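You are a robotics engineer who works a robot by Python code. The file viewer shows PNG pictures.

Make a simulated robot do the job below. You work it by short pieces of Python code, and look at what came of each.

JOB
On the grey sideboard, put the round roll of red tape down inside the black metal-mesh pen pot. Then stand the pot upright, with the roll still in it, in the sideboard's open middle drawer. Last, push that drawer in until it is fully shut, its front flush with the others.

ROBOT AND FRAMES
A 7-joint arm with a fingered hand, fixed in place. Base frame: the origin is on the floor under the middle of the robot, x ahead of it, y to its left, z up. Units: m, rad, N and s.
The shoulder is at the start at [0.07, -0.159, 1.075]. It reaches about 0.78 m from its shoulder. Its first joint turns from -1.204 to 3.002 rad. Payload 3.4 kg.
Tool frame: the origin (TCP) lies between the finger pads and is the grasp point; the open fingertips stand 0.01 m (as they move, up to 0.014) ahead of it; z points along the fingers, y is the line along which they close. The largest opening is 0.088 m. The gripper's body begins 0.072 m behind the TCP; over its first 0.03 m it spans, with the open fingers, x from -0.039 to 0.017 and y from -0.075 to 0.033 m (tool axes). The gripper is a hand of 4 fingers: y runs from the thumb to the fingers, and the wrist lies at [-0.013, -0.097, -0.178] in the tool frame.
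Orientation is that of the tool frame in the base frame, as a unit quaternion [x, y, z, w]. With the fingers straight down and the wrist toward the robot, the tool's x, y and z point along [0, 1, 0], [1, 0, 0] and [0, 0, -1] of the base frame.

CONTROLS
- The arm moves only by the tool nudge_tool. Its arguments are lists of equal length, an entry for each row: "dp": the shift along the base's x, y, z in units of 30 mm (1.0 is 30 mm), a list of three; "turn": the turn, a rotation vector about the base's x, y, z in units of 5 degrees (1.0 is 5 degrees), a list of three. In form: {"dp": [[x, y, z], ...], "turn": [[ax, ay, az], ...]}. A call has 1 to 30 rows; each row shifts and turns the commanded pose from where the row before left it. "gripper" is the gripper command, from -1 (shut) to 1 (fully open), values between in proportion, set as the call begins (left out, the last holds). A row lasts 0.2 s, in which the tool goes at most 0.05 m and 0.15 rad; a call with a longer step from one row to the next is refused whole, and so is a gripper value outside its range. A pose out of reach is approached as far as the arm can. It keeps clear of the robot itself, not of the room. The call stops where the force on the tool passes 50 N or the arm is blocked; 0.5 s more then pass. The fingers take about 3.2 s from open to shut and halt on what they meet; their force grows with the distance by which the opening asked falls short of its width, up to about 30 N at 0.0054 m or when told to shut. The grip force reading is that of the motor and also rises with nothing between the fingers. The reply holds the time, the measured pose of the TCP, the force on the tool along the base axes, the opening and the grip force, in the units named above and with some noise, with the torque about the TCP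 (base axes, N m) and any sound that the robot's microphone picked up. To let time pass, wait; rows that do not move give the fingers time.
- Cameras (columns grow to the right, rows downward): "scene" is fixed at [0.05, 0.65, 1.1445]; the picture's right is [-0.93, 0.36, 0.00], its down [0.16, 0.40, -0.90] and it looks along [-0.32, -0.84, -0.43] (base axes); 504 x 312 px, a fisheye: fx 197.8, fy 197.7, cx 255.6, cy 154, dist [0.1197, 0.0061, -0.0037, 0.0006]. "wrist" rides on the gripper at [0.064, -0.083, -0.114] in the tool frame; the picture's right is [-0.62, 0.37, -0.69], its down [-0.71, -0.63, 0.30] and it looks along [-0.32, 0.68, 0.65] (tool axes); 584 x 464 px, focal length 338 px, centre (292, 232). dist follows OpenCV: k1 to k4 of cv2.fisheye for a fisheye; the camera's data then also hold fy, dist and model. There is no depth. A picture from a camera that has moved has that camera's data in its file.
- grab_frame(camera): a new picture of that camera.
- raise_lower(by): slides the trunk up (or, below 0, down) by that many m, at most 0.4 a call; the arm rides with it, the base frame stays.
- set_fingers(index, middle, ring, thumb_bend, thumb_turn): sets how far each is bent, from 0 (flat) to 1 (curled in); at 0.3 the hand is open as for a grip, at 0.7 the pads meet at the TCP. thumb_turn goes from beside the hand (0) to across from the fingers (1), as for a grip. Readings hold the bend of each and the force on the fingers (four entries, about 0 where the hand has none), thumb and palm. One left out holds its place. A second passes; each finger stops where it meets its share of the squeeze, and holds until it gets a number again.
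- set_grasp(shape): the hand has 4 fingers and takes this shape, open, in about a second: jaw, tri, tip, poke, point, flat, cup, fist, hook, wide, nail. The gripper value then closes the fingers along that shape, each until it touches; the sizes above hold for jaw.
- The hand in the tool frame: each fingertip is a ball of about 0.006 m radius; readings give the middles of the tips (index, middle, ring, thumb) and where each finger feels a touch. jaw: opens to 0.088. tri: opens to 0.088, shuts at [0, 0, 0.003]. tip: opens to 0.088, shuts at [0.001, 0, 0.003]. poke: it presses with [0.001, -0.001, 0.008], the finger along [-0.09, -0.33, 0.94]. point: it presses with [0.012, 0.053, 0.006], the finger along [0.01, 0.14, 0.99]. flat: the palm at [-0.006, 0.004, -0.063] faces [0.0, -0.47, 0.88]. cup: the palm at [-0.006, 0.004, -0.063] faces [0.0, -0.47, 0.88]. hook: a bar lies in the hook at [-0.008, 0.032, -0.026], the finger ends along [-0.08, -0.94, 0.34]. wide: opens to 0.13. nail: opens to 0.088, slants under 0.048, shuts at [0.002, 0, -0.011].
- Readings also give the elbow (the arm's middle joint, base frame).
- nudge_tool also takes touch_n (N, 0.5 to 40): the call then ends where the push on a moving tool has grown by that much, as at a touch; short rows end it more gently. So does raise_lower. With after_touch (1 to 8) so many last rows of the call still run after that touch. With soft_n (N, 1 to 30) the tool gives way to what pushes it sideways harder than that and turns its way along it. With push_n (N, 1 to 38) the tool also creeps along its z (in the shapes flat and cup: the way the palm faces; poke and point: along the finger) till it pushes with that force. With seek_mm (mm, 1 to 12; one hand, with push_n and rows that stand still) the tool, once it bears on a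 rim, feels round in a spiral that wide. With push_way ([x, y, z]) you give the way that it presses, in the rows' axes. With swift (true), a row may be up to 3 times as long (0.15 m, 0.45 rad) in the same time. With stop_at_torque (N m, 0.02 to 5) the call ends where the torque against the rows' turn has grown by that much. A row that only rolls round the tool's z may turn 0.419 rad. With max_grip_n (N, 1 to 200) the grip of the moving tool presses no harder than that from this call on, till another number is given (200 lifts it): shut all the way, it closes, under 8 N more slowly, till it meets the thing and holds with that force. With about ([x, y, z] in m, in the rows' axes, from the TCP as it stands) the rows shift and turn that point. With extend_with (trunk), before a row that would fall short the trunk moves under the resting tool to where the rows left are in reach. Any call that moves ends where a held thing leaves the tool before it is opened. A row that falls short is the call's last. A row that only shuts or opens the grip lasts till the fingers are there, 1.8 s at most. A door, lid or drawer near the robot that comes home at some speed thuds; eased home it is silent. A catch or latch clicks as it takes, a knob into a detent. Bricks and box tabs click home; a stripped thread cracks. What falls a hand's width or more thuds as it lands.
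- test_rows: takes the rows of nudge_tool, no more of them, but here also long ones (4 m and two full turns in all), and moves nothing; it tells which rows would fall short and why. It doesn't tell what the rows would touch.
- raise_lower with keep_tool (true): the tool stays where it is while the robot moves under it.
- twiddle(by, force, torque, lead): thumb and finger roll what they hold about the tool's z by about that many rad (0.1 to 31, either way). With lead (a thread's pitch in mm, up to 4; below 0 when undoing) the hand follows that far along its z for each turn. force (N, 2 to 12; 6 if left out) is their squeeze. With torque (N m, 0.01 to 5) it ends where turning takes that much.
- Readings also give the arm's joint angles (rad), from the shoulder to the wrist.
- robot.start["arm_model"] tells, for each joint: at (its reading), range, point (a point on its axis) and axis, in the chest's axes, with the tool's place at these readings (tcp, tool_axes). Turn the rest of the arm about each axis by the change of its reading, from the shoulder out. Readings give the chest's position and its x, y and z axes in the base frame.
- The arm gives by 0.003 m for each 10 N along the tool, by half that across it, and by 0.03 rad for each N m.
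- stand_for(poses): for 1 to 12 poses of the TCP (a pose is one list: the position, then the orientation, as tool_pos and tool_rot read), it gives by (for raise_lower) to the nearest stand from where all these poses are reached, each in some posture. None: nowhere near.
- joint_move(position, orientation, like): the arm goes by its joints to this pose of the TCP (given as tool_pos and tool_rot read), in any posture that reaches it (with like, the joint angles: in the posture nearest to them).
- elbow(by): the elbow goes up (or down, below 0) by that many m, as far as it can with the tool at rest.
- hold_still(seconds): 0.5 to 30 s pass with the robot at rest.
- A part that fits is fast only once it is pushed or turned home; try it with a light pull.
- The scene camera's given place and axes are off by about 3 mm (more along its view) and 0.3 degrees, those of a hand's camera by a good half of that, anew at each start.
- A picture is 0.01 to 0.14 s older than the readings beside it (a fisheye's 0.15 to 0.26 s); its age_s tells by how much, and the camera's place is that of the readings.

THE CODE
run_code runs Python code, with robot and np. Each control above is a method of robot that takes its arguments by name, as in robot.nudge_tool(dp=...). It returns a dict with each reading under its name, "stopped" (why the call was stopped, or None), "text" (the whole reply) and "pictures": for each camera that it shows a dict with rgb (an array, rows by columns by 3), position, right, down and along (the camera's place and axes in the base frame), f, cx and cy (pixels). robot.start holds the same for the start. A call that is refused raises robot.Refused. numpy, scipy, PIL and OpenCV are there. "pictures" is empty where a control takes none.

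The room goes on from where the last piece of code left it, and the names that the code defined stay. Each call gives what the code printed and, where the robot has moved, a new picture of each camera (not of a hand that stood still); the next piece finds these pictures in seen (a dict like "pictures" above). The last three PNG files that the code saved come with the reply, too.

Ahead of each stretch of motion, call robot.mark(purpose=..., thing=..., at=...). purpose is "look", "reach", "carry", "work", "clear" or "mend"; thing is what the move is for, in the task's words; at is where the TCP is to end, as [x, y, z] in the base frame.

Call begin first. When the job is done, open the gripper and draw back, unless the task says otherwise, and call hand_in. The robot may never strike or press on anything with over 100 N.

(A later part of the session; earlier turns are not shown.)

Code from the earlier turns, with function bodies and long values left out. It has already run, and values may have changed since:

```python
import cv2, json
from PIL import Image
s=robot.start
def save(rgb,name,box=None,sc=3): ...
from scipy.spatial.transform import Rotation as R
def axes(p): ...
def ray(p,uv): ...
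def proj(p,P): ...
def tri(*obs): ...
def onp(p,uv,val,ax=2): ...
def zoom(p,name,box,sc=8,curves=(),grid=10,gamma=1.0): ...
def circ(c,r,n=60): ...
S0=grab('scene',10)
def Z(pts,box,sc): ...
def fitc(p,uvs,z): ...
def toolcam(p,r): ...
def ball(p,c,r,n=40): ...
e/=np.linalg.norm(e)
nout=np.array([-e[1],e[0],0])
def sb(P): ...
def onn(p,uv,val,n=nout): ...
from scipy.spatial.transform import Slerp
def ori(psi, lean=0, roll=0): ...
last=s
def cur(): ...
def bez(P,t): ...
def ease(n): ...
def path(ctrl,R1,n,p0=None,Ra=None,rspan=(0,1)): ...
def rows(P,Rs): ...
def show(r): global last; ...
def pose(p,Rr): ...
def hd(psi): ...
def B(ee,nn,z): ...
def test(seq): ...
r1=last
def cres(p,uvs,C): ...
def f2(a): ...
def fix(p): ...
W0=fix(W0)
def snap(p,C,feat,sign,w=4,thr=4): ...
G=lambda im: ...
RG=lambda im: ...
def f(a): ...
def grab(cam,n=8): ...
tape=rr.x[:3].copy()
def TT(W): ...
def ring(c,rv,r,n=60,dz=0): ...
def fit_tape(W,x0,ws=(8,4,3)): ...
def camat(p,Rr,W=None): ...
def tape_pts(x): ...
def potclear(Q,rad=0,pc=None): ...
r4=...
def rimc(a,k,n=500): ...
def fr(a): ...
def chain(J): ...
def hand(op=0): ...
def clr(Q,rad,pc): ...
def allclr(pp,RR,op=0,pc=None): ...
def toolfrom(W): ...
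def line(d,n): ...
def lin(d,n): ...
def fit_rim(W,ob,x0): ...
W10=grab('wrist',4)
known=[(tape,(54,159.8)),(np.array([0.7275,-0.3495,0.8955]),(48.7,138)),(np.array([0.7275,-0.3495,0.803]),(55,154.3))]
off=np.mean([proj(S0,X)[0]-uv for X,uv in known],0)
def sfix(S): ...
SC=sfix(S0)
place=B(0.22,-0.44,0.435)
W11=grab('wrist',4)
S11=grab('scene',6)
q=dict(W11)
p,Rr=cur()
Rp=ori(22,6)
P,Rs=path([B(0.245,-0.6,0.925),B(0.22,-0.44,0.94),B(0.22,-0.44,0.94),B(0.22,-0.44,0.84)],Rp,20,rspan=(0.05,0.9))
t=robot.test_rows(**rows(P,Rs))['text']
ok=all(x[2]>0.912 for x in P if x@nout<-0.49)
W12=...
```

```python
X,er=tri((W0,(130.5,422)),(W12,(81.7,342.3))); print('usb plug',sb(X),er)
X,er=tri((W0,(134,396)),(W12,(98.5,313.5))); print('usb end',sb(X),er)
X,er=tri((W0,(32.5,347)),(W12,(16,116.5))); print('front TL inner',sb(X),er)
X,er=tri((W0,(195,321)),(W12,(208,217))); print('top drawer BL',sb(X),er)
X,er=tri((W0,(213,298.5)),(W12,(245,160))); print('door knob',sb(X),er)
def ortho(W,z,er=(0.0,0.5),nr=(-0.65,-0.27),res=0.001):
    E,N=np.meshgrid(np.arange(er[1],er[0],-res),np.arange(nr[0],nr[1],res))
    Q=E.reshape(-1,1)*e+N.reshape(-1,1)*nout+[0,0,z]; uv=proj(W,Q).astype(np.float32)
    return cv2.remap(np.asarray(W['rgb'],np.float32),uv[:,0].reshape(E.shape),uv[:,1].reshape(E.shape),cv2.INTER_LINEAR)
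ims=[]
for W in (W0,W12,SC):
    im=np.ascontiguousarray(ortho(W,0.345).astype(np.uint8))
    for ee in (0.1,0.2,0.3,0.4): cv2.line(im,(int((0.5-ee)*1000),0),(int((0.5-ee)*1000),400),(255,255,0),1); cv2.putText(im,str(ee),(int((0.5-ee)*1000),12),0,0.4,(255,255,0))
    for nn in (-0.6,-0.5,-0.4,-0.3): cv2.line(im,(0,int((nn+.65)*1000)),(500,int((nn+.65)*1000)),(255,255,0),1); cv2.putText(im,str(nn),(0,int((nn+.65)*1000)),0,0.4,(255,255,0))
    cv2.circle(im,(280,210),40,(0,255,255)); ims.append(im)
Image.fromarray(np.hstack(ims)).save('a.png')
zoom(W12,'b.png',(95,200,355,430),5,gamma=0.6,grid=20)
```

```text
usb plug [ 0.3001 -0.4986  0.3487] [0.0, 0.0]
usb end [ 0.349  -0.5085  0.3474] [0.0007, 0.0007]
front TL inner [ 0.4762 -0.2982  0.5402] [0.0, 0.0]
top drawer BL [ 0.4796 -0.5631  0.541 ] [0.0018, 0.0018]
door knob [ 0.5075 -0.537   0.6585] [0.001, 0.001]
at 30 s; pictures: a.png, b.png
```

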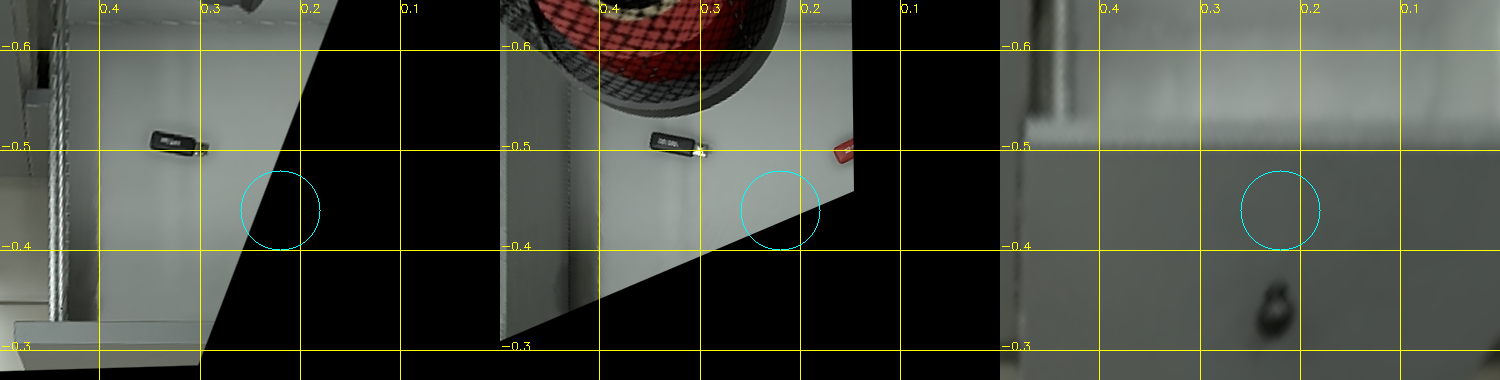

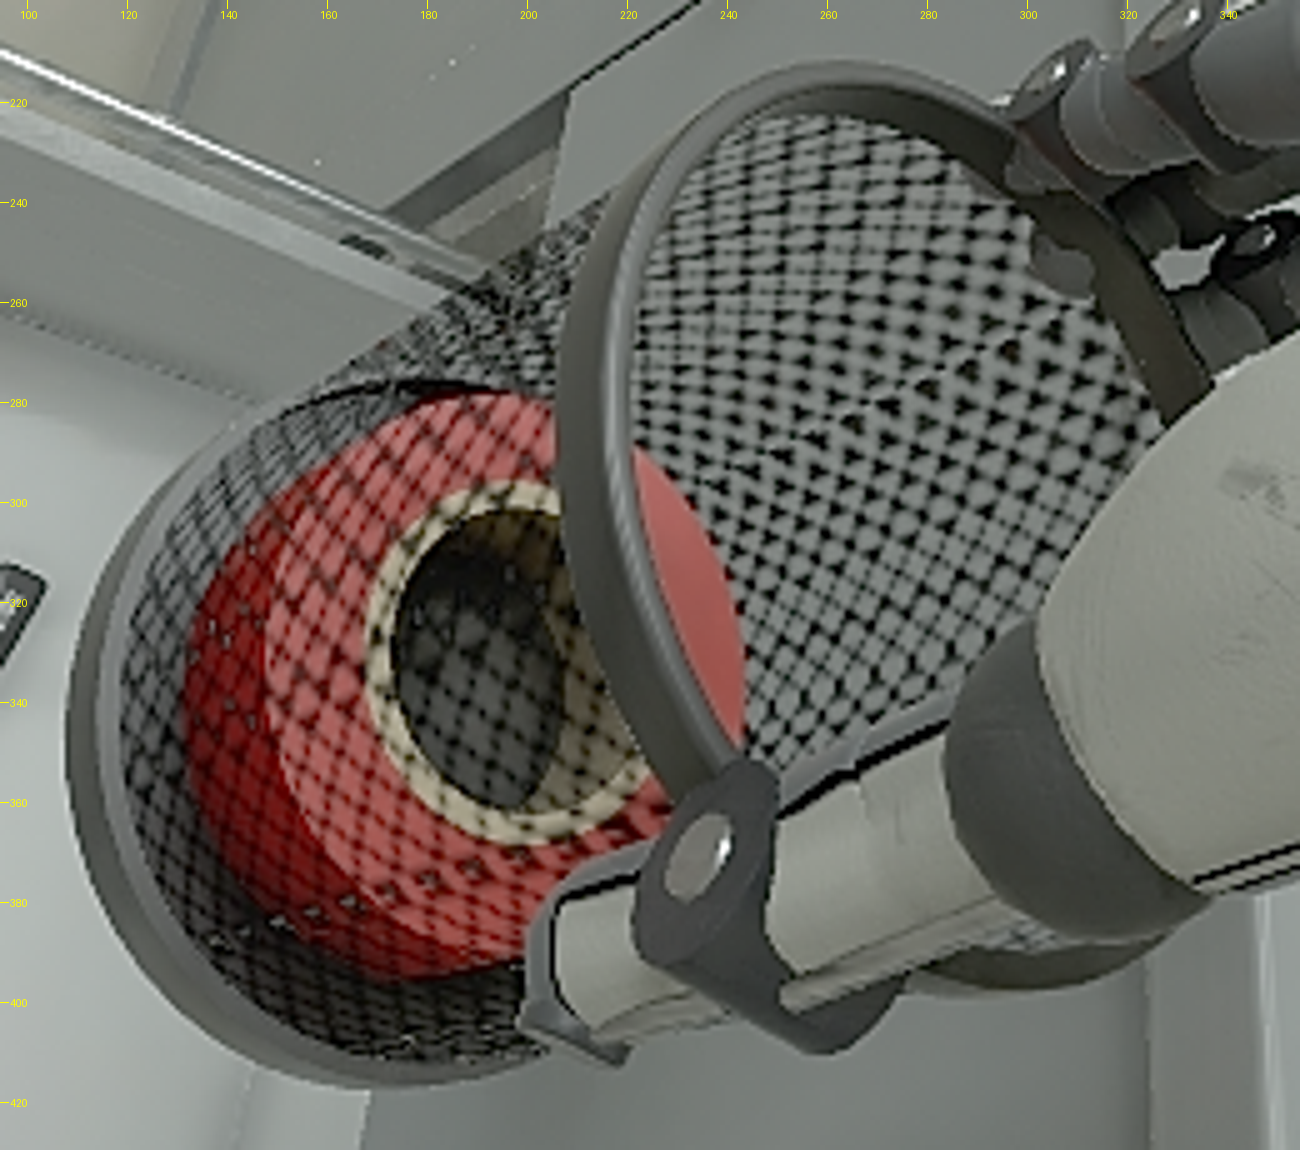

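```python
def test(seq):
    p0,Ra=cur(); P=np.array([p0]+[q[0] for q in seq]); Rs=R.concatenate([Ra]+[q[1] for q in seq])
    return robot.test_rows(**rows(P,Rs))['text'].split('\n')[0][:150]
for by in (0.24,0.30):
  for o_ in [(-10,35,-20),(-20,35,-15),(-25,40,0),(-35,35,0)]:
    Rq=ori(*o_)
    print(by,o_,test([(B(0.245,-0.445,0.428+by),Rp),(B(0.245,-0.43,0.58+by),Rp),(B(0.23,-0.25,0.59+by),Rq),(B(0.23,-0.245,0.50+by),Rq),(B(0.23,-0.42,0.50+by),Rq),(B(0.23,-0.575,0.50+by),Rq)]))
```

```text
0.24 (-10, 35, -20) every row is in reach
0.24 (-20, 35, -15) every row is in reach
0.24 (-25, 40, 0) would fall short: row 3, 4, 5 (row 3: joint 5 at its end (1 is at the shoulder); short by 0.133 m and 0.733 rad; another posture of the arm reaches th
0.24 (-35, 35, 0) would fall short: row 3, 4, 5 (row 3: joint 6, 7 at its end (1 is at the shoulder); short by 0.015 m and 0.087 rad; another posture of the arm reaches
0.3 (-10, 35, -20) would fall short: row 3, 4, 5 (row 3: joint 4 at its end (1 is at the shoulder); short by 0.118 m and 0.489 rad; another posture of the arm reaches th
0.3 (-20, 35, -15) would fall short: row 3, 4 (row 3: joint 4 at its end (1 is at the shoulder); short by 0.117 m and 0.559 rad; another posture of the arm reaches the l
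0.3 (-25, 40, 0) would fall short: row 3, 4, 5 (row 3: joint 4 at its end (1 is at the shoulder); short by 0.125 m and 0.698 rad; another posture of the arm reaches th
0.3 (-35, 35, 0) would fall short: row 3, 4, 5 (row 3: joint 4 at its end (1 is at the shoulder); short by 0.119 m and 0.733 rad; another posture of the arm reaches th
at 30 s; pictures: scene, wrist
```

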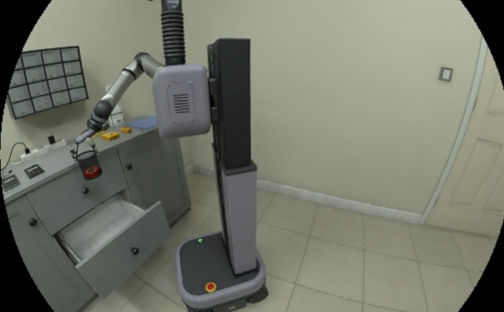

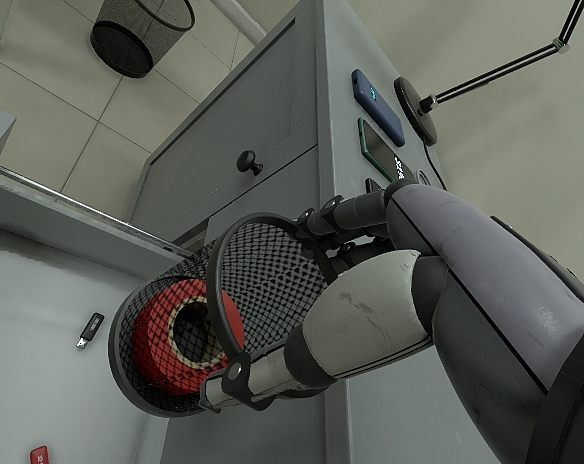

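```python
for by in (0.14,0.18,0.21):
  for ee in (0.25,0.29):
    for o_ in [(-10,35,-20),(-20,35,-15),(-25,30,-5)]:
        Rq=ori(*o_)
        print(by,ee,o_,test([(B(0.245,-0.445,0.422+by),Rp),(B(0.245,-0.43,0.58+by),Rp),(B(ee,-0.25,0.60+by),Rq),(B(ee,-0.24,0.50+by),Rq),(B(ee,-0.42,0.50+by),Rq),(B(ee,-0.58,0.49+by),Rq)])[:100])
```

```text
0.14 0.25 (-10, 35, -20) would fall short: row 3, 4, 5, 6 (row 3: joint 5 at its end (1 is at the shoulder); short by 0.159 m
0.14 0.25 (-20, 35, -15) would fall short: row 3, 4, 5, 6 (row 3: joint 5 at its end (1 is at the shoulder); short by 0.16 m 
0.14 0.25 (-25, 30, -5) would fall short: row 3, 4, 5, 6 (row 3: joint 5 at its end (1 is at the shoulder); short by 0.159 m
0.14 0.29 (-10, 35, -20) would fall short: row 3, 4, 5, 6 (row 3: joint 5 at its end (1 is at the shoulder); short by 0.163 m
0.14 0.29 (-20, 35, -15) would fall short: row 3, 4, 5, 6 (row 3: joint 5 at its end (1 is at the shoulder); short by 0.165 m
0.14 0.29 (-25, 30, -5) would fall short: row 3, 4, 5, 6 (row 3: joint 5 at its end (1 is at the shoulder); short by 0.163 m
0.18 0.25 (-10, 35, -20) would fall short: row 3, 4, 5, 6 (row 3: joint 5 at its end (1 is at the shoulder); short by 0.149 m
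0.18 0.25 (-20, 35, -15) would fall short: row 3, 4, 5, 6 (row 3: joint 5 at its end (1 is at the shoulder); short by 0.15 m 
0.18 0.25 (-25, 30, -5) would fall short: row 3, 4, 5, 6 (row 3: joint 5 at its end (1 is at the shoulder); short by 0.148 m
0.18 0.29 (-10, 35, -20) would fall short: row 3, 4, 5, 6 (row 3: joint 5 at its end (1 is at the shoulder); short by 0.151 m
0.18 0.29 (-20, 35, -15) would fall short: row 3, 4, 5, 6 (row 3: joint 5 at its end (1 is at the shoulder); short by 0.153 m
0.18 0.29 (-25, 30, -5) would fall short: row 3 (row 3: joint 5 at its end (1 is at the shoulder); short by 0.151 m and 0.73
0.21 0.25 (-10, 35, -20) would fall short: row 3 (row 3: joint 5 at its end (1 is at the shoulder); short by 0.136 m and 0.57
0.21 0.25 (-20, 35, -15) would fall short: row 3 (row 3: joint 5 at its end (1 is at the shoulder); short by 0.139 m and 0.66
0.21 0.25 (-25, 30, -5) would fall short: row 3 (row 3: joint 5 at its end (1 is at the shoulder); short by 0.135 m and 0.68
0.21 0.29 (-10, 35, -20) would fall short: row 3, 4 (row 3: joint 5 at its end (1 is at the shoulder); short by 0.14 m and 0.
0.21 0.29 (-20, 35, -15) would fall short: row 3 (row 3: joint 5 at its end (1 is at the shoulder); short by 0.14 m and 0.646
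0.21 0.29 (-25, 30, -5) every row is in reach
at 30 s; pictures: scene, wrist
```

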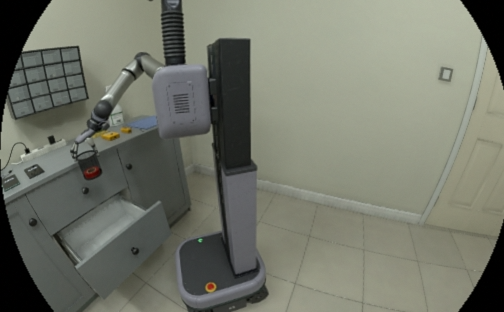

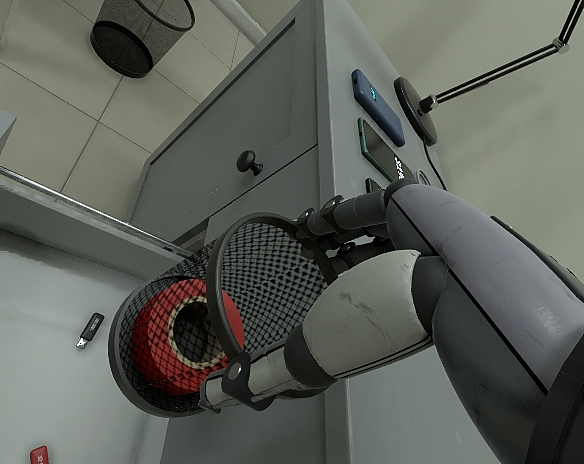

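```python
am=s['arm_model']; AT=np.array(am['at']); PT=np.array(am['point']); AX=np.array(am['axis']); RNG=np.array(am['range'])
def fk(q):
    M=np.eye(3); t=np.zeros(3); pts=[]; axs=[]
    for i in range(7):
        pts.append(M@PT[i]+t); axs.append(M@AX[i])
        Ri=R.from_rotvec(AX[i]/np.linalg.norm(AX[i])*(q[i]-AT[i])).as_matrix()
        t=t+M@(PT[i]-Ri@PT[i]); M=M@Ri
    return M@np.array(am['tcp'])+t, M@np.array(am['tool_axes']).T, np.array(pts), np.array(axs)
def ik(q,pp,RR,ch):
    q=np.array(q,float)
    for it in range(12):
        x,M,pts,axs=fk(q); err=np.r_[pp-ch-x,0.3*(RR*R.from_matrix(M).inv()).as_rotvec()]
        J=np.vstack([np.cross(axs,x-pts).T,0.3*axs.T])
        q+=J.T@np.linalg.solve(J@J.T+1e-5*np.eye(6),err)
        if np.linalg.norm(err)<1e-4: break
    return q
def follow(seq,by=0,n=8):
    q=np.array(last['joint angles']); ch=np.array(last['chest position'])-[0,0,by]; p0,Ra=cur(); p0=p0-[0,0,by]; out=[];allq=[]
    for pp,RR in seq:
        sl=Slerp([0,1],R.concatenate([Ra,RR]))
        for u in np.linspace(0,1,n+1)[1:]:
            q=ik(q,p0+(pp-p0)*u,sl(u),ch); allq.append(q)
        out.append((q.round(2),sb(fk(q)[2][3]+ch).round(2))); p0,Ra=pp,RR
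    allq=np.array(allq); return out,np.minimum(allq-RNG[:,0],RNG[:,1]-allq).min(0).round(2),np.abs(allq[:,5]).min().round(2)
print(fk(last['joint angles'])[0]+last['chest position'],last['tool_pos'])
for by in (0.24,0.28,0.32):
  for ee in (0.26,0.32):
    for o_ in [(-10,35,-20),(-25,30,-5),(-30,20,-5),(-10,20,-20),(10,15,-30),(22,10,-35),(-45,20,0)]:
        Rq=ori(*o_)
        seq=[(B(0.245,-0.445,0.425),Rp),(B(0.245,-0.43,0.56),Rp),(B(ee,-0.27,0.575),Rq),(B(ee,-0.245,0.49),Rq),(B(ee,-0.42,0.49),Rq),(B(ee,-0.575,0.49),Rq)]
        out,m,w=follow(seq,by)
        print(by,ee,o_,m,w,test([(x+[0,0,by],y) for x,y in seq])[:60])
  print(out[0])
```

```text
[ 0.46518073 -0.15430984  0.8417005 ] [0.4655, -0.1552, 0.8407]
0.24 0.26 (-10, 35, -20) [ 0.71  0.42  1.61  0.11 -0.32 -0.23  0.82] 0.47 would fall short: row 3 (row 3: joint 5 at its end (1 is at 
0.24 0.26 (-25, 30, -5) [ 0.71  0.45  1.48  0.12 -0.23 -0.27  0.54] 0.47 every row is in reach
0.24 0.26 (-30, 20, -5) [ 0.71  0.45  1.43  0.15 -0.23 -0.12  0.42] 0.47 every row is in reach
0.24 0.26 (-10, 20, -20) [ 0.71  0.41  1.54  0.14 -0.23  0.01  0.75] 0.47 every row is in reach
0.24 0.26 (10, 15, -30) [ 0.71  0.4   1.63  0.12 -0.23  0.17  1.02] 0.47 would fall short: row 6 (row 6: joint 5 at its end (1 is at 
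0.24 0.26 (22, 10, -35) [ 0.71  0.39  1.67  0.11 -0.23  0.26  1.16] 0.47 would fall short: row 6 (row 6: joint 5 at its end (1 is at 
0.24 0.26 (-45, 20, 0) [ 0.71  0.43  1.35  0.17 -0.23 -0.23  0.24] 0.47 every row is in reach
0.24 0.32 (-10, 35, -20) [ 0.71  0.31  1.57  0.21 -0.23 -0.08  0.88] 0.47 every row is in reach
0.24 0.32 (-25, 30, -5) [ 0.71  0.33  1.45  0.22 -0.23 -0.13  0.6 ] 0.47 every row is in reach
0.24 0.32 (-30, 20, -5) [ 0.71  0.33  1.42  0.24 -0.23  0.01  0.52] 0.47 every row is in reach
0.24 0.32 (-10, 20, -20) [ 0.71  0.3   1.52  0.24 -0.23  0.14  0.84] 0.47 every row is in reach
0.24 0.32 (10, 15, -30) [ 0.71  0.3   1.6   0.24 -0.23  0.32  1.09] 0.47 every row is in reach
0.24 0.32 (22, 10, -35) [ 0.71  0.3   1.64  0.24 -0.23  0.42  1.23] 0.47 would fall short: row 6 (row 6: joint 5 at its end (1 is at 
0.24 0.32 (-45, 20, 0) [ 0.71  0.3   1.35  0.25 -0.23 -0.11  0.36] 0.47 every row is in reach
(array([ 1.49,  0.87,  0.82,  1.79, -3.1 , -0.47,  1.72]), array([-0.07, -0.44,  0.8 ]))
0.28 0.26 (-10, 35, -20) [ 0.69  0.35  1.59  0.04 -0.22 -0.21  0.73] 0.47 every row is in reach
0.28 0.26 (-25, 30, -5) [ 0.69  0.38  1.47  0.06 -0.1  -0.22  0.4 ] 0.47 every row is in reach
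0.28 0.26 (-30, 20, -5) [ 0.69  0.38  1.44  0.09 -0.1  -0.02  0.31] 0.47 every row is in reach
0.28 0.26 (-10, 20, -20) [ 0.69  0.33  1.53  0.08 -0.1   0.1   0.65] 0.47 every row is in reach
0.28 0.26 (10, 15, -30) [ 0.69  0.33  1.61  0.06 -0.1   0.23  0.92] 0.47 would fall short: row 6 (row 6: joint 5 at its end (1 is at 
0.28 0.26 (22, 10, -35) [ 0.69  0.33  1.65  0.05 -0.14  0.32  1.07] 0.47 would fall short: row 6 (row 6: joint 5 at its end (1 is at 
0.28 0.26 (-45, 20, 0) [ 0.69  0.37  1.38  0.11 -0.1  -0.13  0.12] 0.47 every row is in reach
0.28 0.32 (-10, 35, -20) [ 0.69  0.25  1.56  0.14 -0.1  -0.04  0.8 ] 0.47 every row is in reach
0.28 0.32 (-25, 30, -5) [ 0.69  0.28  1.46  0.16 -0.1  -0.08  0.5 ] 0.47 every row is in reach
0.28 0.32 (-30, 20, -5) [ 0.69  0.28  1.44  0.19 -0.1   0.09  0.44] 0.47 every row is in reach
0.28 0.32 (-10, 20, -20) [ 0.69  0.24  1.53  0.19 -0.1   0.22  0.77] 0.47 every row is in reach
0.28 0.32 (10, 15, -30) [ 0.69  0.25  1.59  0.19 -0.1   0.38  1.03] 0.47 every row is in reach
0.28 0.32 (22, 10, -35) [ 0.69  0.25  1.63  0.19 -0.1   0.48  1.17] 0.47 every row is in reach
0.28 0.32 (-45, 20, 0) [ 0.69  0.26  1.39  0.19 -0.1  -0.03  0.27] 0.47 every row is in reach
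(array([ 1.66,  0.91,  0.74,  1.9 , -2.97, -0.49,  1.65]), array([-0.08, -0.44,  0.79]))
0.32 0.26 (-10, 35, -20) [ 0.49  0.25  1.56 -0.02 -0.12 -0.13  0.58] 0.45 would fall short: row 3 (row 3: joint 4 at its end (1 is at 
0.32 0.26 (-25, 30, -5) [ 0.49  0.29  1.47  0.01  0.04 -0.09  0.26] 0.45 every row is in reach
0.32 0.26 (-30, 20, -5) [0.49 0.3  1.46 0.06 0.04 0.15 0.23] 0.45 every row is in reach
0.32 0.26 (-10, 20, -20) [0.49 0.25 1.53 0.05 0.04 0.24 0.56] 0.45 every row is in reach
0.32 0.26 (10, 15, -30) [0.49 0.25 1.59 0.03 0.01 0.36 0.84] 0.45 every row is in reach
0.32 0.26 (22, 10, -35) [ 0.49  0.26  1.62  0.02 -0.09  0.45  0.99] 0.45 every row is in reach
0.32 0.26 (-45, 20, 0) [0.49 0.28 1.42 0.08 0.04 0.05 0.05] 0.45 every row is in reach
0.32 0.32 (-10, 35, -20) [ 0.49  0.18  1.55  0.1  -0.    0.04  0.69] 0.45 every row is in reach
0.32 0.32 (-25, 30, -5) [0.49 0.21 1.48 0.12 0.04 0.04 0.4 ] 0.45 every row is in reach
0.32 0.32 (-30, 20, -5) [0.49 0.22 1.47 0.16 0.04 0.22 0.39] 0.45 every row is in reach
0.32 0.32 (-10, 20, -20) [0.49 0.18 1.54 0.16 0.04 0.35 0.71] 0.45 every row is in reach
0.32 0.32 (10, 15, -30) [0.49 0.19 1.59 0.16 0.04 0.49 0.97] 0.45 every row is in reach
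0.32 0.32 (22, 10, -35) [0.49 0.2  1.62 0.16 0.04 0.59 1.12] 0.45 every row is in reach
0.32 0.32 (-45, 20, 0) [0.49 0.19 1.44 0.16 0.04 0.11 0.22] 0.45 every row is in reach
(array([ 1.84,  0.93,  0.66,  2.  , -2.82, -0.49,  1.57]), array([-0.09, -0.44,  0.78]))
at 30 s; pictures: scene, wrist
```

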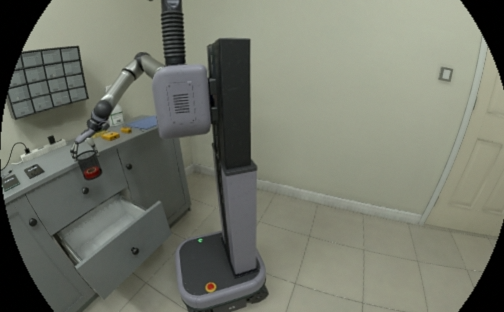

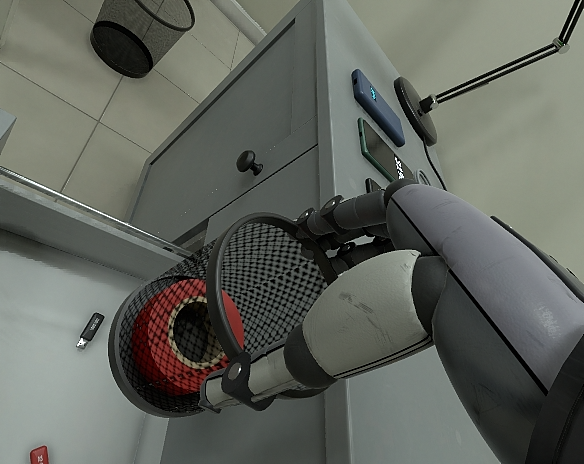

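```python
place=B(0.245,-0.442,0.430)
robot.mark(purpose='carry',thing='black metal-mesh pen pot',at=place.tolist())
show(robot.raise_lower(by=-0.32))
W13=grab('wrist',6); S13=grab('scene',6)
print('elbow',sb(last['elbow']),'tcp',sb(last['tool_pos']))
zoom(W13,'a.png',(0,140,400,464),3,[circ([*place[:2],0.341],0.04)],gamma=0.7,grid=20)
zoom(S13,'b.png',(40,130,200,300),6,gamma=0.8)
```

```text
time: 34.1
tool_pos: [0.4653, -0.1548, 0.5204]
tool_rot: [0.559, 0.827, 0.045, 0.029]
force: [0.4, 0.4, -1.3]
wrist_torque: [-0.02, 0.04, -0.01]
finger_gap: 0.0783
grasp_force: 12.0
shape: wide
bend: [0.34, 0.35, 0.38, 0.34, 0.99]
finger forces: [5.4, 4.2, 2.5, 0.1, 11.5, 0.0]
fingertips: [[0.005, 0.0446, 0.0034], [-0.0093, 0.0441, 0.0034], [-0.0224, 0.0405, 0.0023], [-0.0014, -0.0442, 0.0034]]
touch: [[0.004, 0.0404, -0.0049], [-0.0081, 0.0402, 0.0035], [-0.0221, 0.0375, -0.0005], [-0.0012, -0.0362, -0.0136]]
joint angles: [2.395, 0.976, 0.353, 2.224, -2.463, -0.461, 1.36]
elbow: [0.2015, -0.3874, 0.8585]
trunk travel left (down, up): [-0.378, 0.462]
chest position: [0.0003, -0.0022, 0.756]
chest axes: [[1.0, 0.0, -0.0006], [0.0, 1.0, 0.0015], [0.0006, -0.0015, 1.0]]
elbow [-0.1319 -0.4163  0.8585] tcp [ 0.2191 -0.4387  0.5204]
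at 34 s; pictures: scene, wrist, a.png, b.png
```

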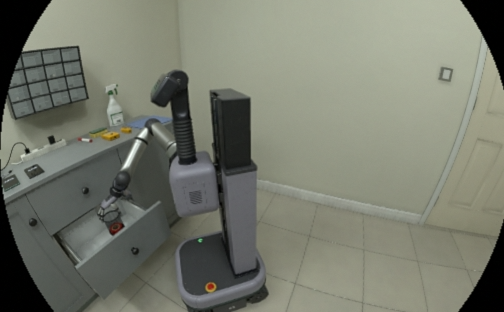

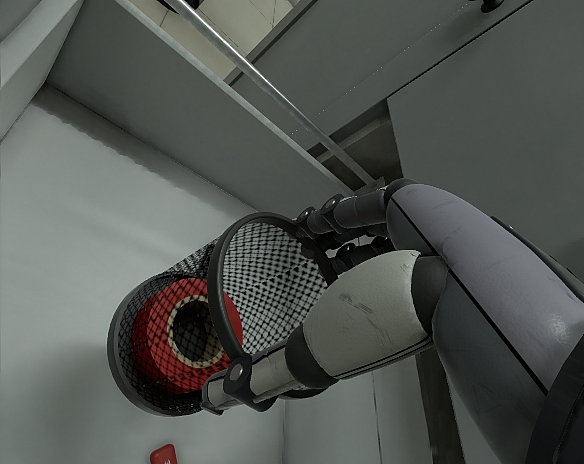

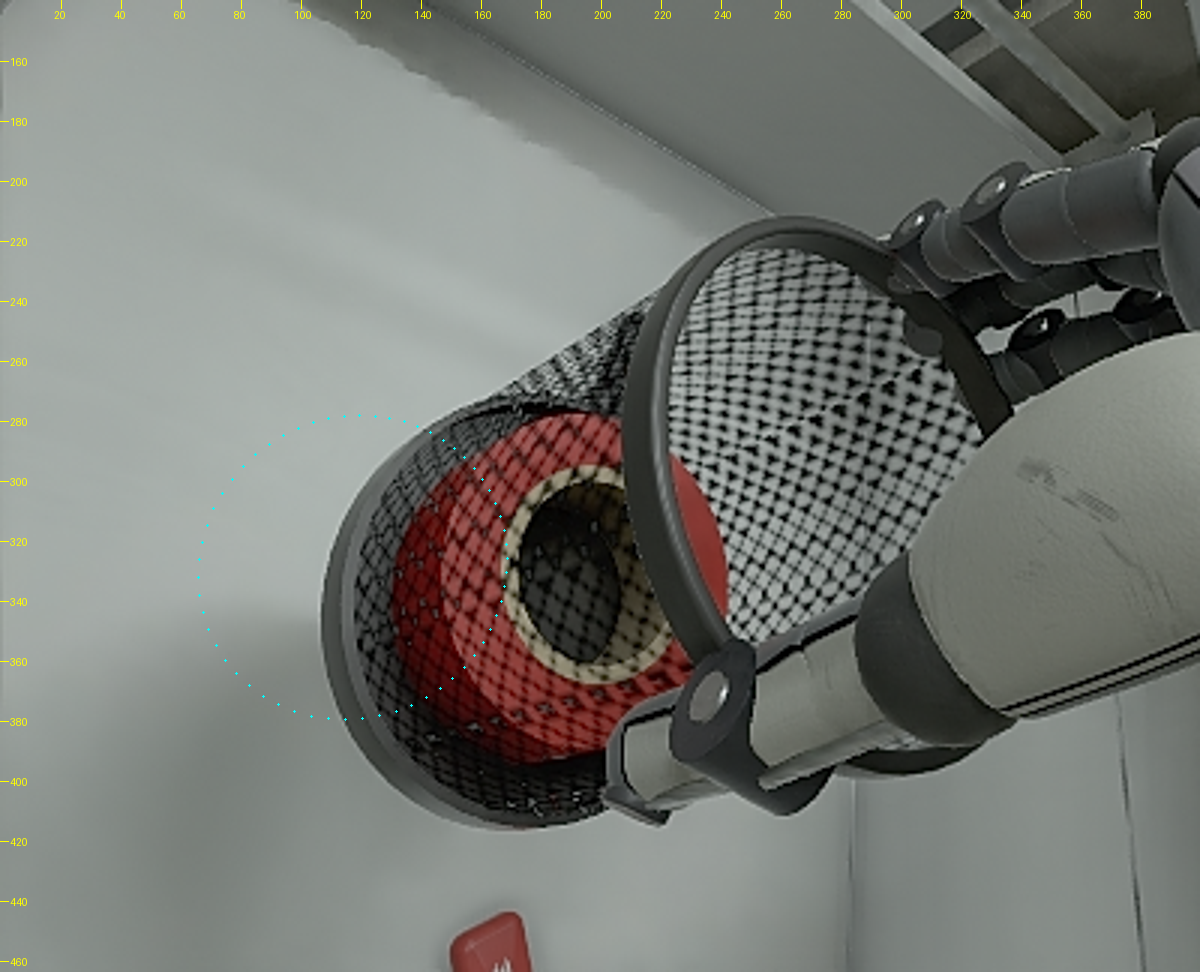

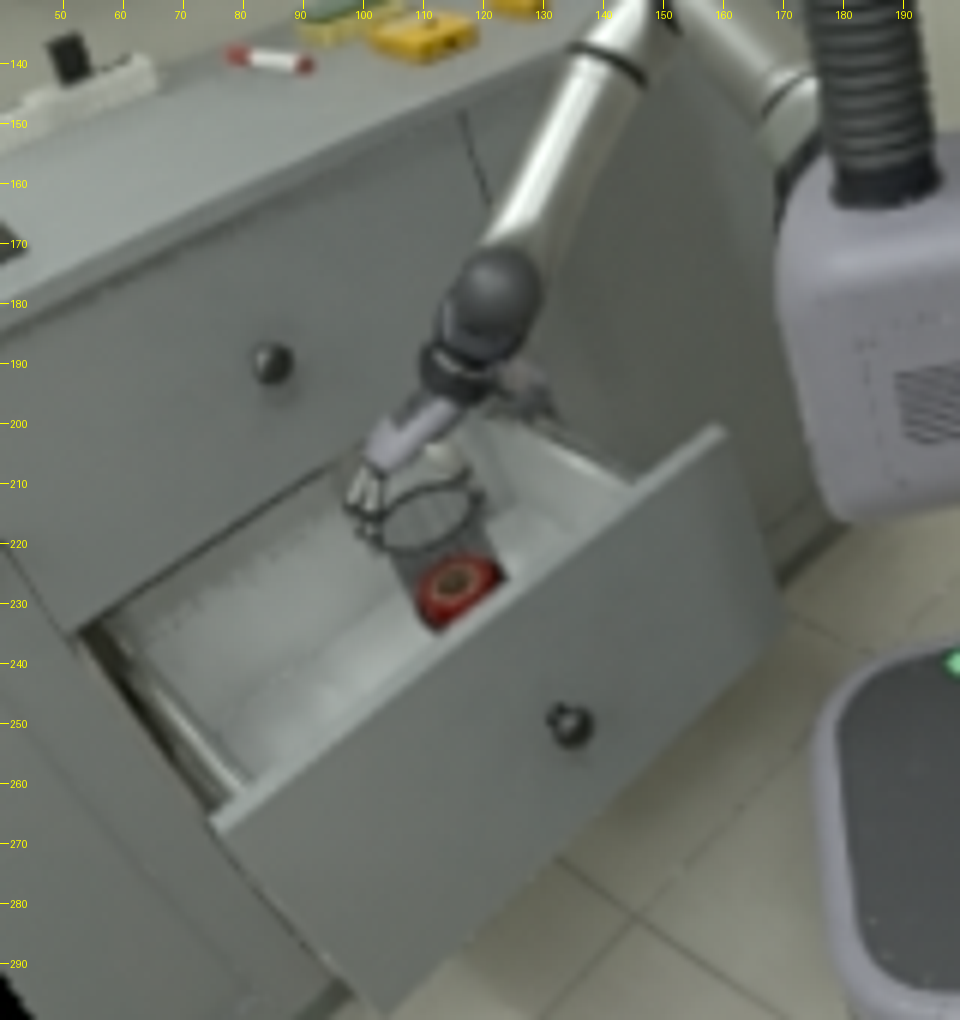

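```python
X,er=tri((W12,(44.5,445.5)),(W13,(171,444))); print('red usb',sb(X),er)
p,Rr=cur()
place=B(0.240,-0.446,0.430)
Rp2=ori(22,7,1.0)
P,Rs=path([place+[0,0,0.06],place+[0,0,0.014]],Rp2,8)
t=robot.test_rows(**rows(np.r_[P,[place-[0,0,0.012]]],R.concatenate([Rs,Rp2])))['text']; print(t)
if t.startswith('every'):
    r_=robot.nudge_tool(**rows(P,Rs)); last=r_; print(r_['stopped'],r_['tool_pos'],r_['force'])
    if not r_['stopped'] and np.linalg.norm(r_['force'])<3.5:
        show(robot.nudge_tool(**lin([0,0,-0.026],13),touch_n=2.0))
    W14=grab('wrist',4)
    q=dict(W14); q['rgb']=0.5*(W13['rgb']+W14['rgb'])
    zoom(q,'a.png',(80,160,420,464),3,gamma=0.65,grid=20)
```

```text
red usb [ 0.1663 -0.4983  0.353 ] [0.0001, 0.0001]
every row is in reach
fingertips at the last pose, as now bent (base frame): [[0.526, -0.123, 0.419], [0.53, -0.137, 0.419], [0.532, -0.151, 0.421], [0.446, -0.162, 0.409]]
None [0.4838, -0.1445, 0.4437] [0.4, -0.1, -1.8]
time: 39.0
tool_pos: [0.4854, -0.1451, 0.4287]
tool_rot: [0.556, 0.829, 0.052, 0.029]
force: [-0.9, 0.7, -0.2]
wrist_torque: [-0.02, 0.04, -0.02]
finger_gap: 0.0784
grasp_force: 11.7
shape: wide
bend: [0.35, 0.35, 0.38, 0.34, 0.98]
finger forces: [5.1, 4.6, 2.0, 0.1, 11.5, 0.1]
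fingertips: [[0.0046, 0.0449, 0.0027], [-0.0093, 0.0441, 0.0034], [-0.0224, 0.0405, 0.0023], [0.0002, -0.0446, 0.0027]]
touch: [[0.0037, 0.0405, -0.0056], [-0.0077, 0.0396, 0.0043], [-0.0217, 0.0368, -0.0005], [-0.0009, -0.0367, -0.0137]]
joint angles: [1.773, 1.018, 0.759, 2.012, -2.763, -0.496, 1.421]
elbow: [0.235, -0.387, 0.7695]
joints allow a turn about the tool's z of: [2.443, -3.142]
trunk travel left (down, up): [-0.378, 0.462]
chest position: [0.0002, -0.0002, 0.756]
chest axes: [[1.0, 0.0, -0.0005], [0.0, 1.0, 0.0013], [0.0005, -0.0013, 1.0]]
stopped in row 10: the force on the tool changed by as much as was asked; the commanded pose now lies on the row's line, as far along as the tool got
at 39 s; pictures: scene, wrist, a.png
```

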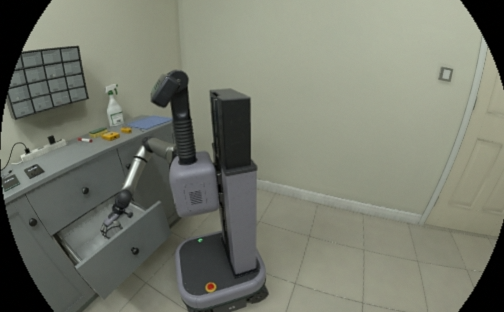

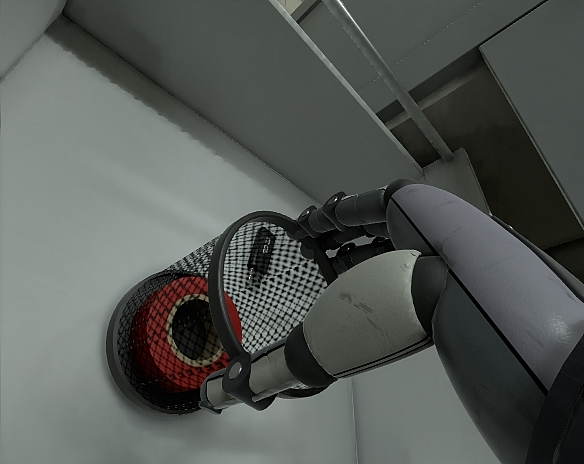

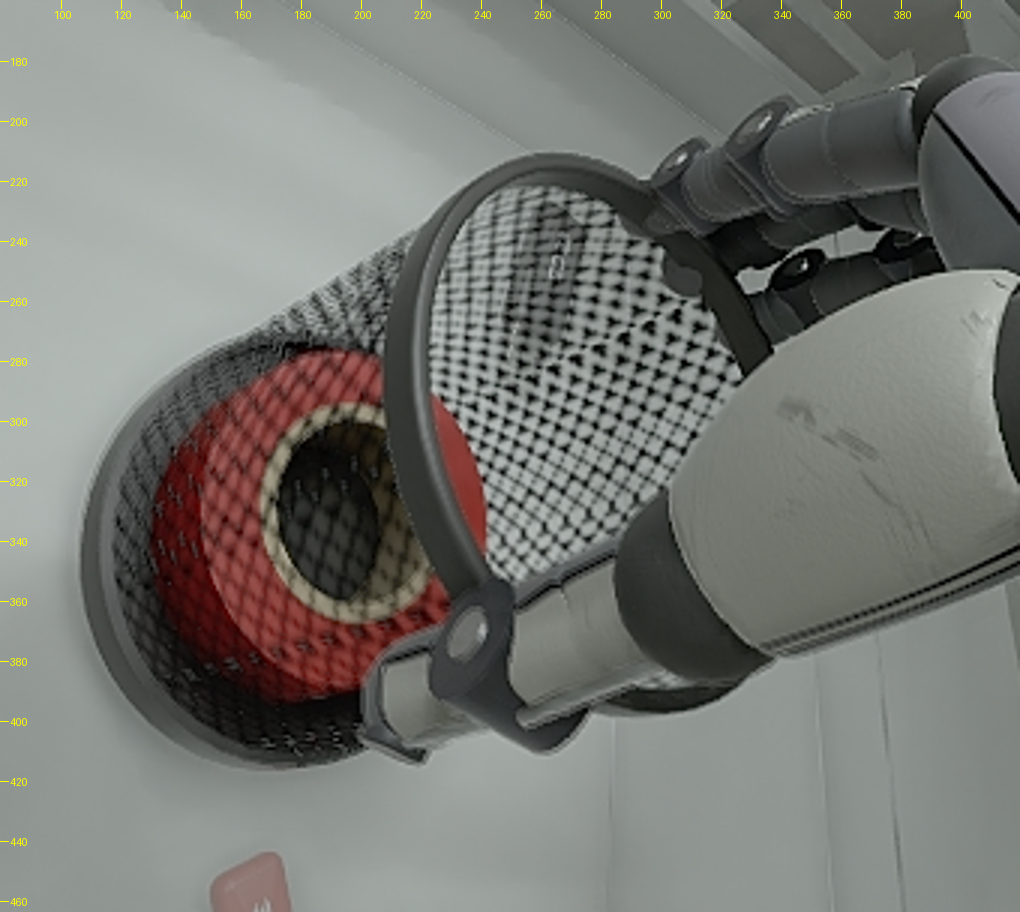

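```python
p,Rr=cur()
robot.mark(purpose='clear',thing='black metal-mesh pen pot',at=(p+[0,0,0.06]).tolist())
r_=robot.nudge_tool(dp=[[0,0,0]],turn=[[0,0,0]],gripper=0.6); last=r_
print(r_['finger_gap'],r_['finger forces'],r_['stopped'])
if r_['finger_gap']>0.097 and max(r_['finger forces'])<0.6:
    show(robot.nudge_tool(**line([0,0,0.06],6)))
W15=grab('wrist',6); S15=grab('scene',6)
pc=p-0.003*hd(112)
zoom(W15,'a.png',(0,140,400,464),3,[circ([*pc[:2],0.340],0.04),circ([*pc[:2],0.438],0.039)],gamma=0.7,grid=20)
```

```text
0.1028 [0.1, 0.0, 0.0, 0.0, 0.0, 0.0] None
time: 42.0
tool_pos: [0.4846, -0.1446, 0.4888]
tool_rot: [0.555, 0.829, 0.053, 0.03]
force: [0.7, 1.1, -0.9]
wrist_torque: [0.02, 0.03, 0.03]
finger_gap: 0.1029
grasp_force: 0.1
shape: wide
bend: [0.25, 0.25, 0.24, 0.03, 0.99]
finger forces: [0.0, 0.1, 0.1, 0.0, 0.0, 0.0]
fingertips: [[0.0048, 0.0567, -0.0022], [-0.0093, 0.0582, -0.0012], [-0.023, 0.058, -0.0039], [0.0002, -0.0576, -0.0039]]
joint angles: [2.047, 1.047, 0.653, 2.115, -2.496, -0.513, 1.251]
elbow: [0.2175, -0.3919, 0.808]
joints allow a turn about the tool's z of: [2.269, -3.142]
trunk travel left (down, up): [-0.378, 0.462]
chest position: [0.0001, -0.0002, 0.756]
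chest axes: [[1.0, 0.0, -0.0004], [0.0, 1.0, 0.0014], [0.0004, -0.0014, 1.0]]
at 42 s; pictures: scene, wrist, a.png
```

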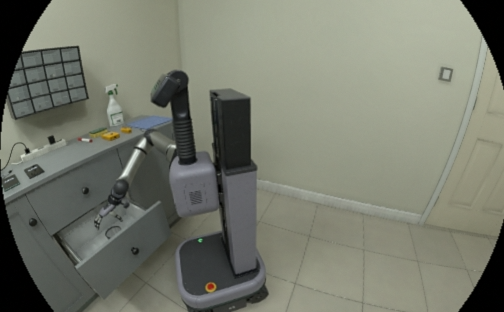

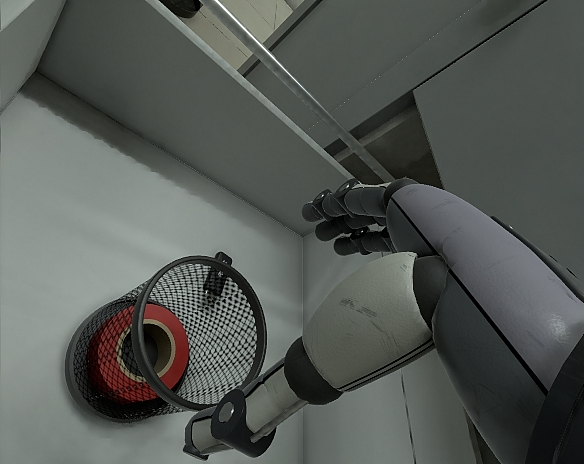

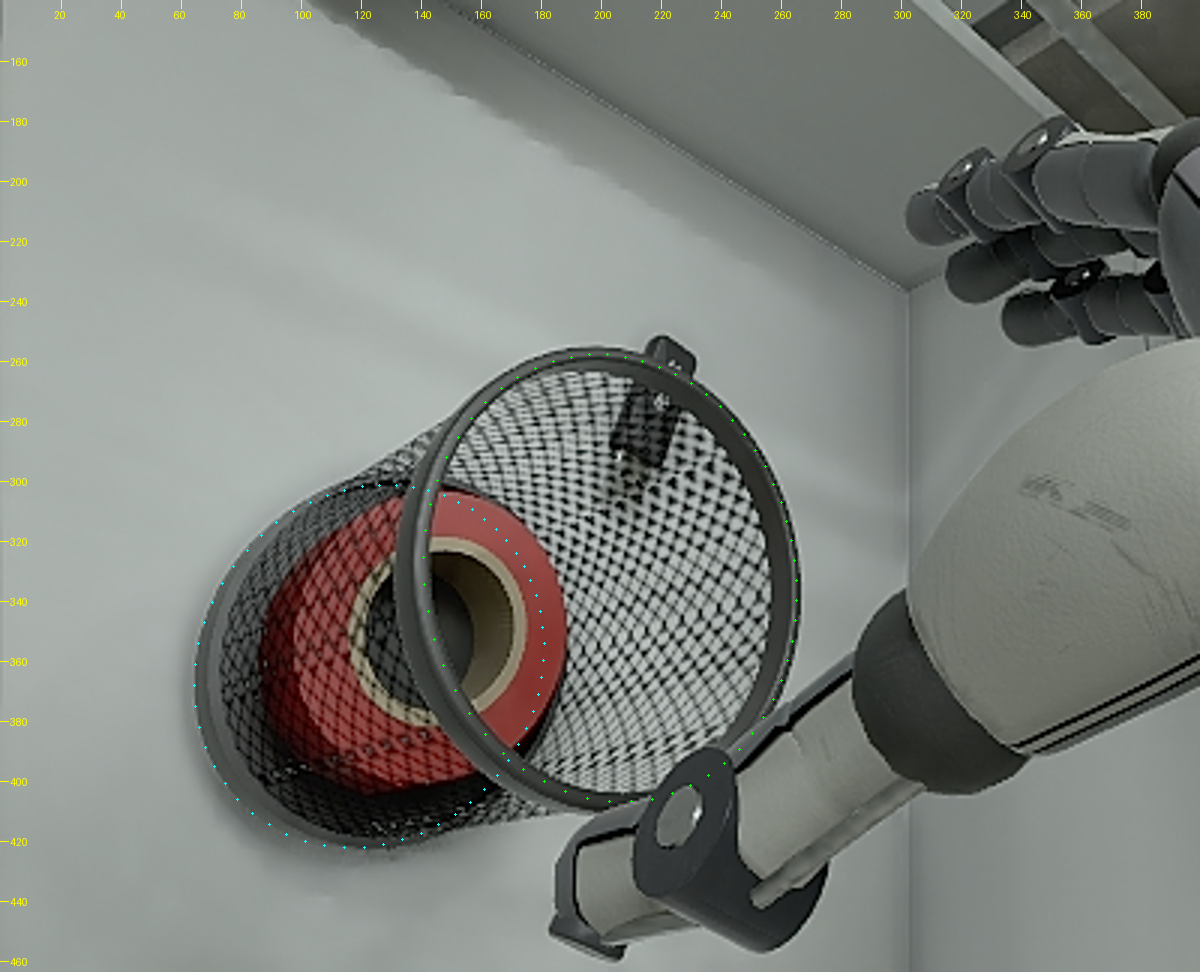

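```python
p,Rr=cur()
Rq=ori(-28,27,-5)
st=B(0.315,-0.243,0.488)
P,Rs=path([B(0.25,-0.42,0.61),B(0.33,-0.235,0.66),st],Rq,18,rspan=(0.05,0.9))
H=np.concatenate(list(hand(0).values())+[np.array([[0.072,-0.1,-0.13,0.035]])])
def boxd(Q,lo,hi):
    q=np.c_[Q@e,Q@nout,Q[:,2]]; return np.linalg.norm(np.maximum(np.maximum(np.array(lo)-q,q-np.array(hi)),0),axis=1)
for i in range(len(P)):
    gap=max(0.006,0.058-0.0125*max(0,0.2*i-0.3))
    Hh=np.r_[H,[[0,-gap,0.003,.007],[0.005,gap,0.003,.007],[-0.023,gap,0.003,.007]]]
    Q=P[i]+Rs[i].apply(Hh[:,:3])
    print(i,sb(P[i]),(boxd(Q,[0.03,-0.30,0.31],[0.48,-0.281,0.541])-Hh[:,3]).min().round(3),(boxd(Q,[-0.5,-1,0.54],[1,-0.53,0.8])-Hh[:,3]).min().round(3))
P2=np.r_[P,[st-nout*d for d in (0.08,0.16,0.24,0.32)]]; Rs2=R.concatenate([Rs]+[Rq]*4)
print(robot.test_rows(**rows(P2,Rs2))['text'])
out,m,w=follow([(P2[i],Rs2[i]) for i in range(1,len(P2))],0,2); print(m,w,out[17],out[-1])
print(np.max(np.linalg.norm(rows(P,Rs)['turn'],axis=1))*np.radians(5))
```

```text
0 [ 0.24   -0.4451  0.4888] 0.039 0.044
1 [ 0.2402 -0.4446  0.4913] 0.041 0.045
2 [ 0.241  -0.4427  0.4988] 0.046 0.047
3 [ 0.2427 -0.4386  0.5107] 0.053 0.047
4 [ 0.2456 -0.4315  0.5261] 0.063 0.048
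5 [ 0.2503 -0.4203  0.5436] 0.077 0.058
6 [ 0.2569 -0.4046  0.5613] 0.073 0.073
7 [ 0.2652 -0.3845  0.5776] 0.056 0.093
8 [ 0.2751 -0.3606  0.5905] 0.042 0.118
9 [ 0.286  -0.3338  0.5981] 0.036 0.146
10 [ 0.297 -0.306  0.598] 0.035 0.175
11 [ 0.3065 -0.2806  0.5884] 0.035 0.203
12 [ 0.313  -0.2615  0.5703] 0.025 0.225
13 [ 0.3161 -0.2504  0.5487] 0.011 0.239
14 [ 0.3169 -0.2451  0.5281] -0.002 0.247
15 [ 0.3165 -0.2431  0.511 ] 0.002 0.252
16 [ 0.3158 -0.2427  0.4984] 0.005 0.256
17 [ 0.3152 -0.2429  0.4906] 0.007 0.259
18 [ 0.315 -0.243  0.488] 0.009 0.262
every row is in reach
fingertips at the last pose, as now bent (base frame): [[0.67, -0.192, 0.514], [0.664, -0.205, 0.515], [0.656, -0.217, 0.519], [0.574, -0.152, 0.464]]
[0.83 0.25 1.43 0.11 0.32 0.02 0.41] 0.51 (array([ 1.69, -0.15,  0.98,  1.95, -2.19, -1.98,  2.59]), array([ 0.18, -0.31,  0.77])) (array([ 1.86,  0.4 ,  0.62,  1.62, -2.55, -1.19,  2.22]), array([ 0.05, -0.41,  0.81]))
0.09577350547936507
at 42 s; pictures: scene, wrist
```

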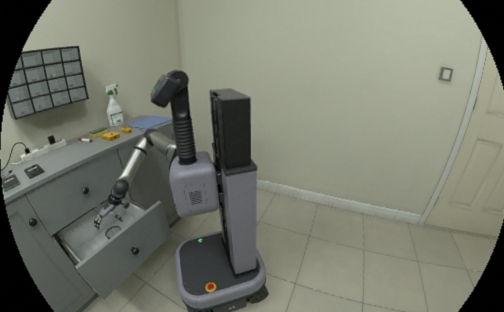

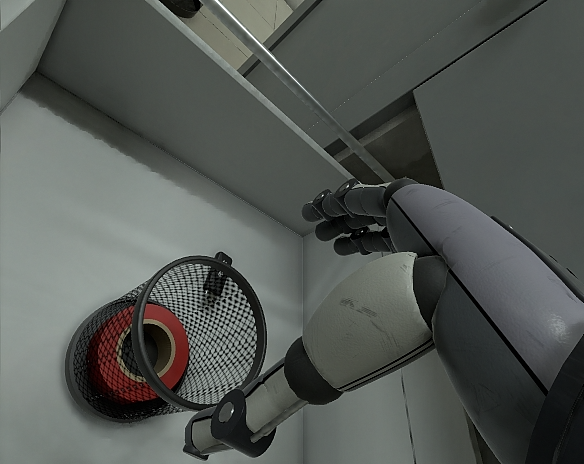

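```python
Rq=ori(-23,26,-10)
st=B(0.318,-0.238,0.488)
P,Rs=path([B(0.25,-0.42,0.60),B(0.335,-0.215,0.655),st],Rq,22,rspan=(0.05,0.9))
cl=[]
for i in range(len(P)):
    gap=max(0.0125,0.058-0.0125*max(0,0.2*i-0.3))
    Hh=np.r_[H,[[0,-gap,0.003,.007],[0.005,gap,0.003,.007],[-0.023,gap,0.003,.007]]]
    Q=P[i]+Rs[i].apply(Hh[:,:3]); cl.append((boxd(Q,[0.03,-0.30,0.31],[0.48,-0.281,0.541])-Hh[:,3]).min())
print(np.round(cl,3))
P2=np.r_[P,[st-nout*d for d in (0.08,0.16,0.24,0.32)]]; Rs2=R.concatenate([Rs]+[Rq]*4)
t=robot.test_rows(**rows(P2,Rs2))['text']; print(t)
out,m,w=follow([(P2[i],Rs2[i]) for i in range(1,len(P2))],0,2); print(m,w)
if t.startswith('every') and min(cl)>0.009:
    robot.mark(purpose='reach',thing="sideboard's open middle drawer",at=st.tolist())
    show(robot.nudge_tool(**rows(P,Rs),gripper=-0.8))
    W16=grab('wrist',4); S16=grab('scene',6)
    print(sb(last['tool_pos']),sb(last['elbow']))
    zoom(S16,'b.png',(40,130,200,310),6,gamma=0.8)
```

```text
[0.039 0.041 0.044 0.049 0.055 0.063 0.073 0.076 0.061 0.047 0.036 0.032
 0.033 0.034 0.033 0.025 0.012 0.011 0.014 0.016 0.017 0.016 0.016]
every row is in reach
fingertips at the last pose, as now bent (base frame): [[0.671, -0.181, 0.513], [0.666, -0.194, 0.515], [0.66, -0.206, 0.52], [0.57, -0.152, 0.465]]
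[0.84 0.23 1.42 0.11 0.31 0.06 0.52] 0.51
time: 46.8
tool_pos: [0.3927, 0.0576, 0.488]
tool_rot: [0.801, 0.55, 0.055, 0.231]
force: [0.0, 0.0, -0.5]
wrist_torque: [0.01, -0.04, -0.01]
finger_gap: 0.0126
grasp_force: 0.1
shape: wide
bend: [0.64, 0.64, 0.64, 0.64, 1.0]
finger forces: [0.0, 0.0, 0.0, 0.1, 0.0, 0.0]
fingertips: [[0.0053, 0.012, 0.0036], [-0.0093, 0.0122, 0.004], [-0.0228, 0.0127, 0.0005], [-0.0002, -0.0131, 0.0025]]
joint angles: [1.861, -0.276, 0.899, 1.95, -2.037, -1.794, 2.581]
elbow: [0.3251, -0.0604, 0.8141]
joints allow a turn about the tool's z of: [0.524, -2.094]
trunk travel left (down, up): [-0.378, 0.462]
chest position: [0.0002, 0.0001, 0.7554]
chest axes: [[1.0, 0.0, -0.0005], [0.0, 1.0, 0.0002], [0.0005, -0.0002, 1.0]]
[ 0.3182 -0.2373  0.488 ] [ 0.1869 -0.2728  0.8141]
at 47 s; pictures: scene, wrist, b.png
```

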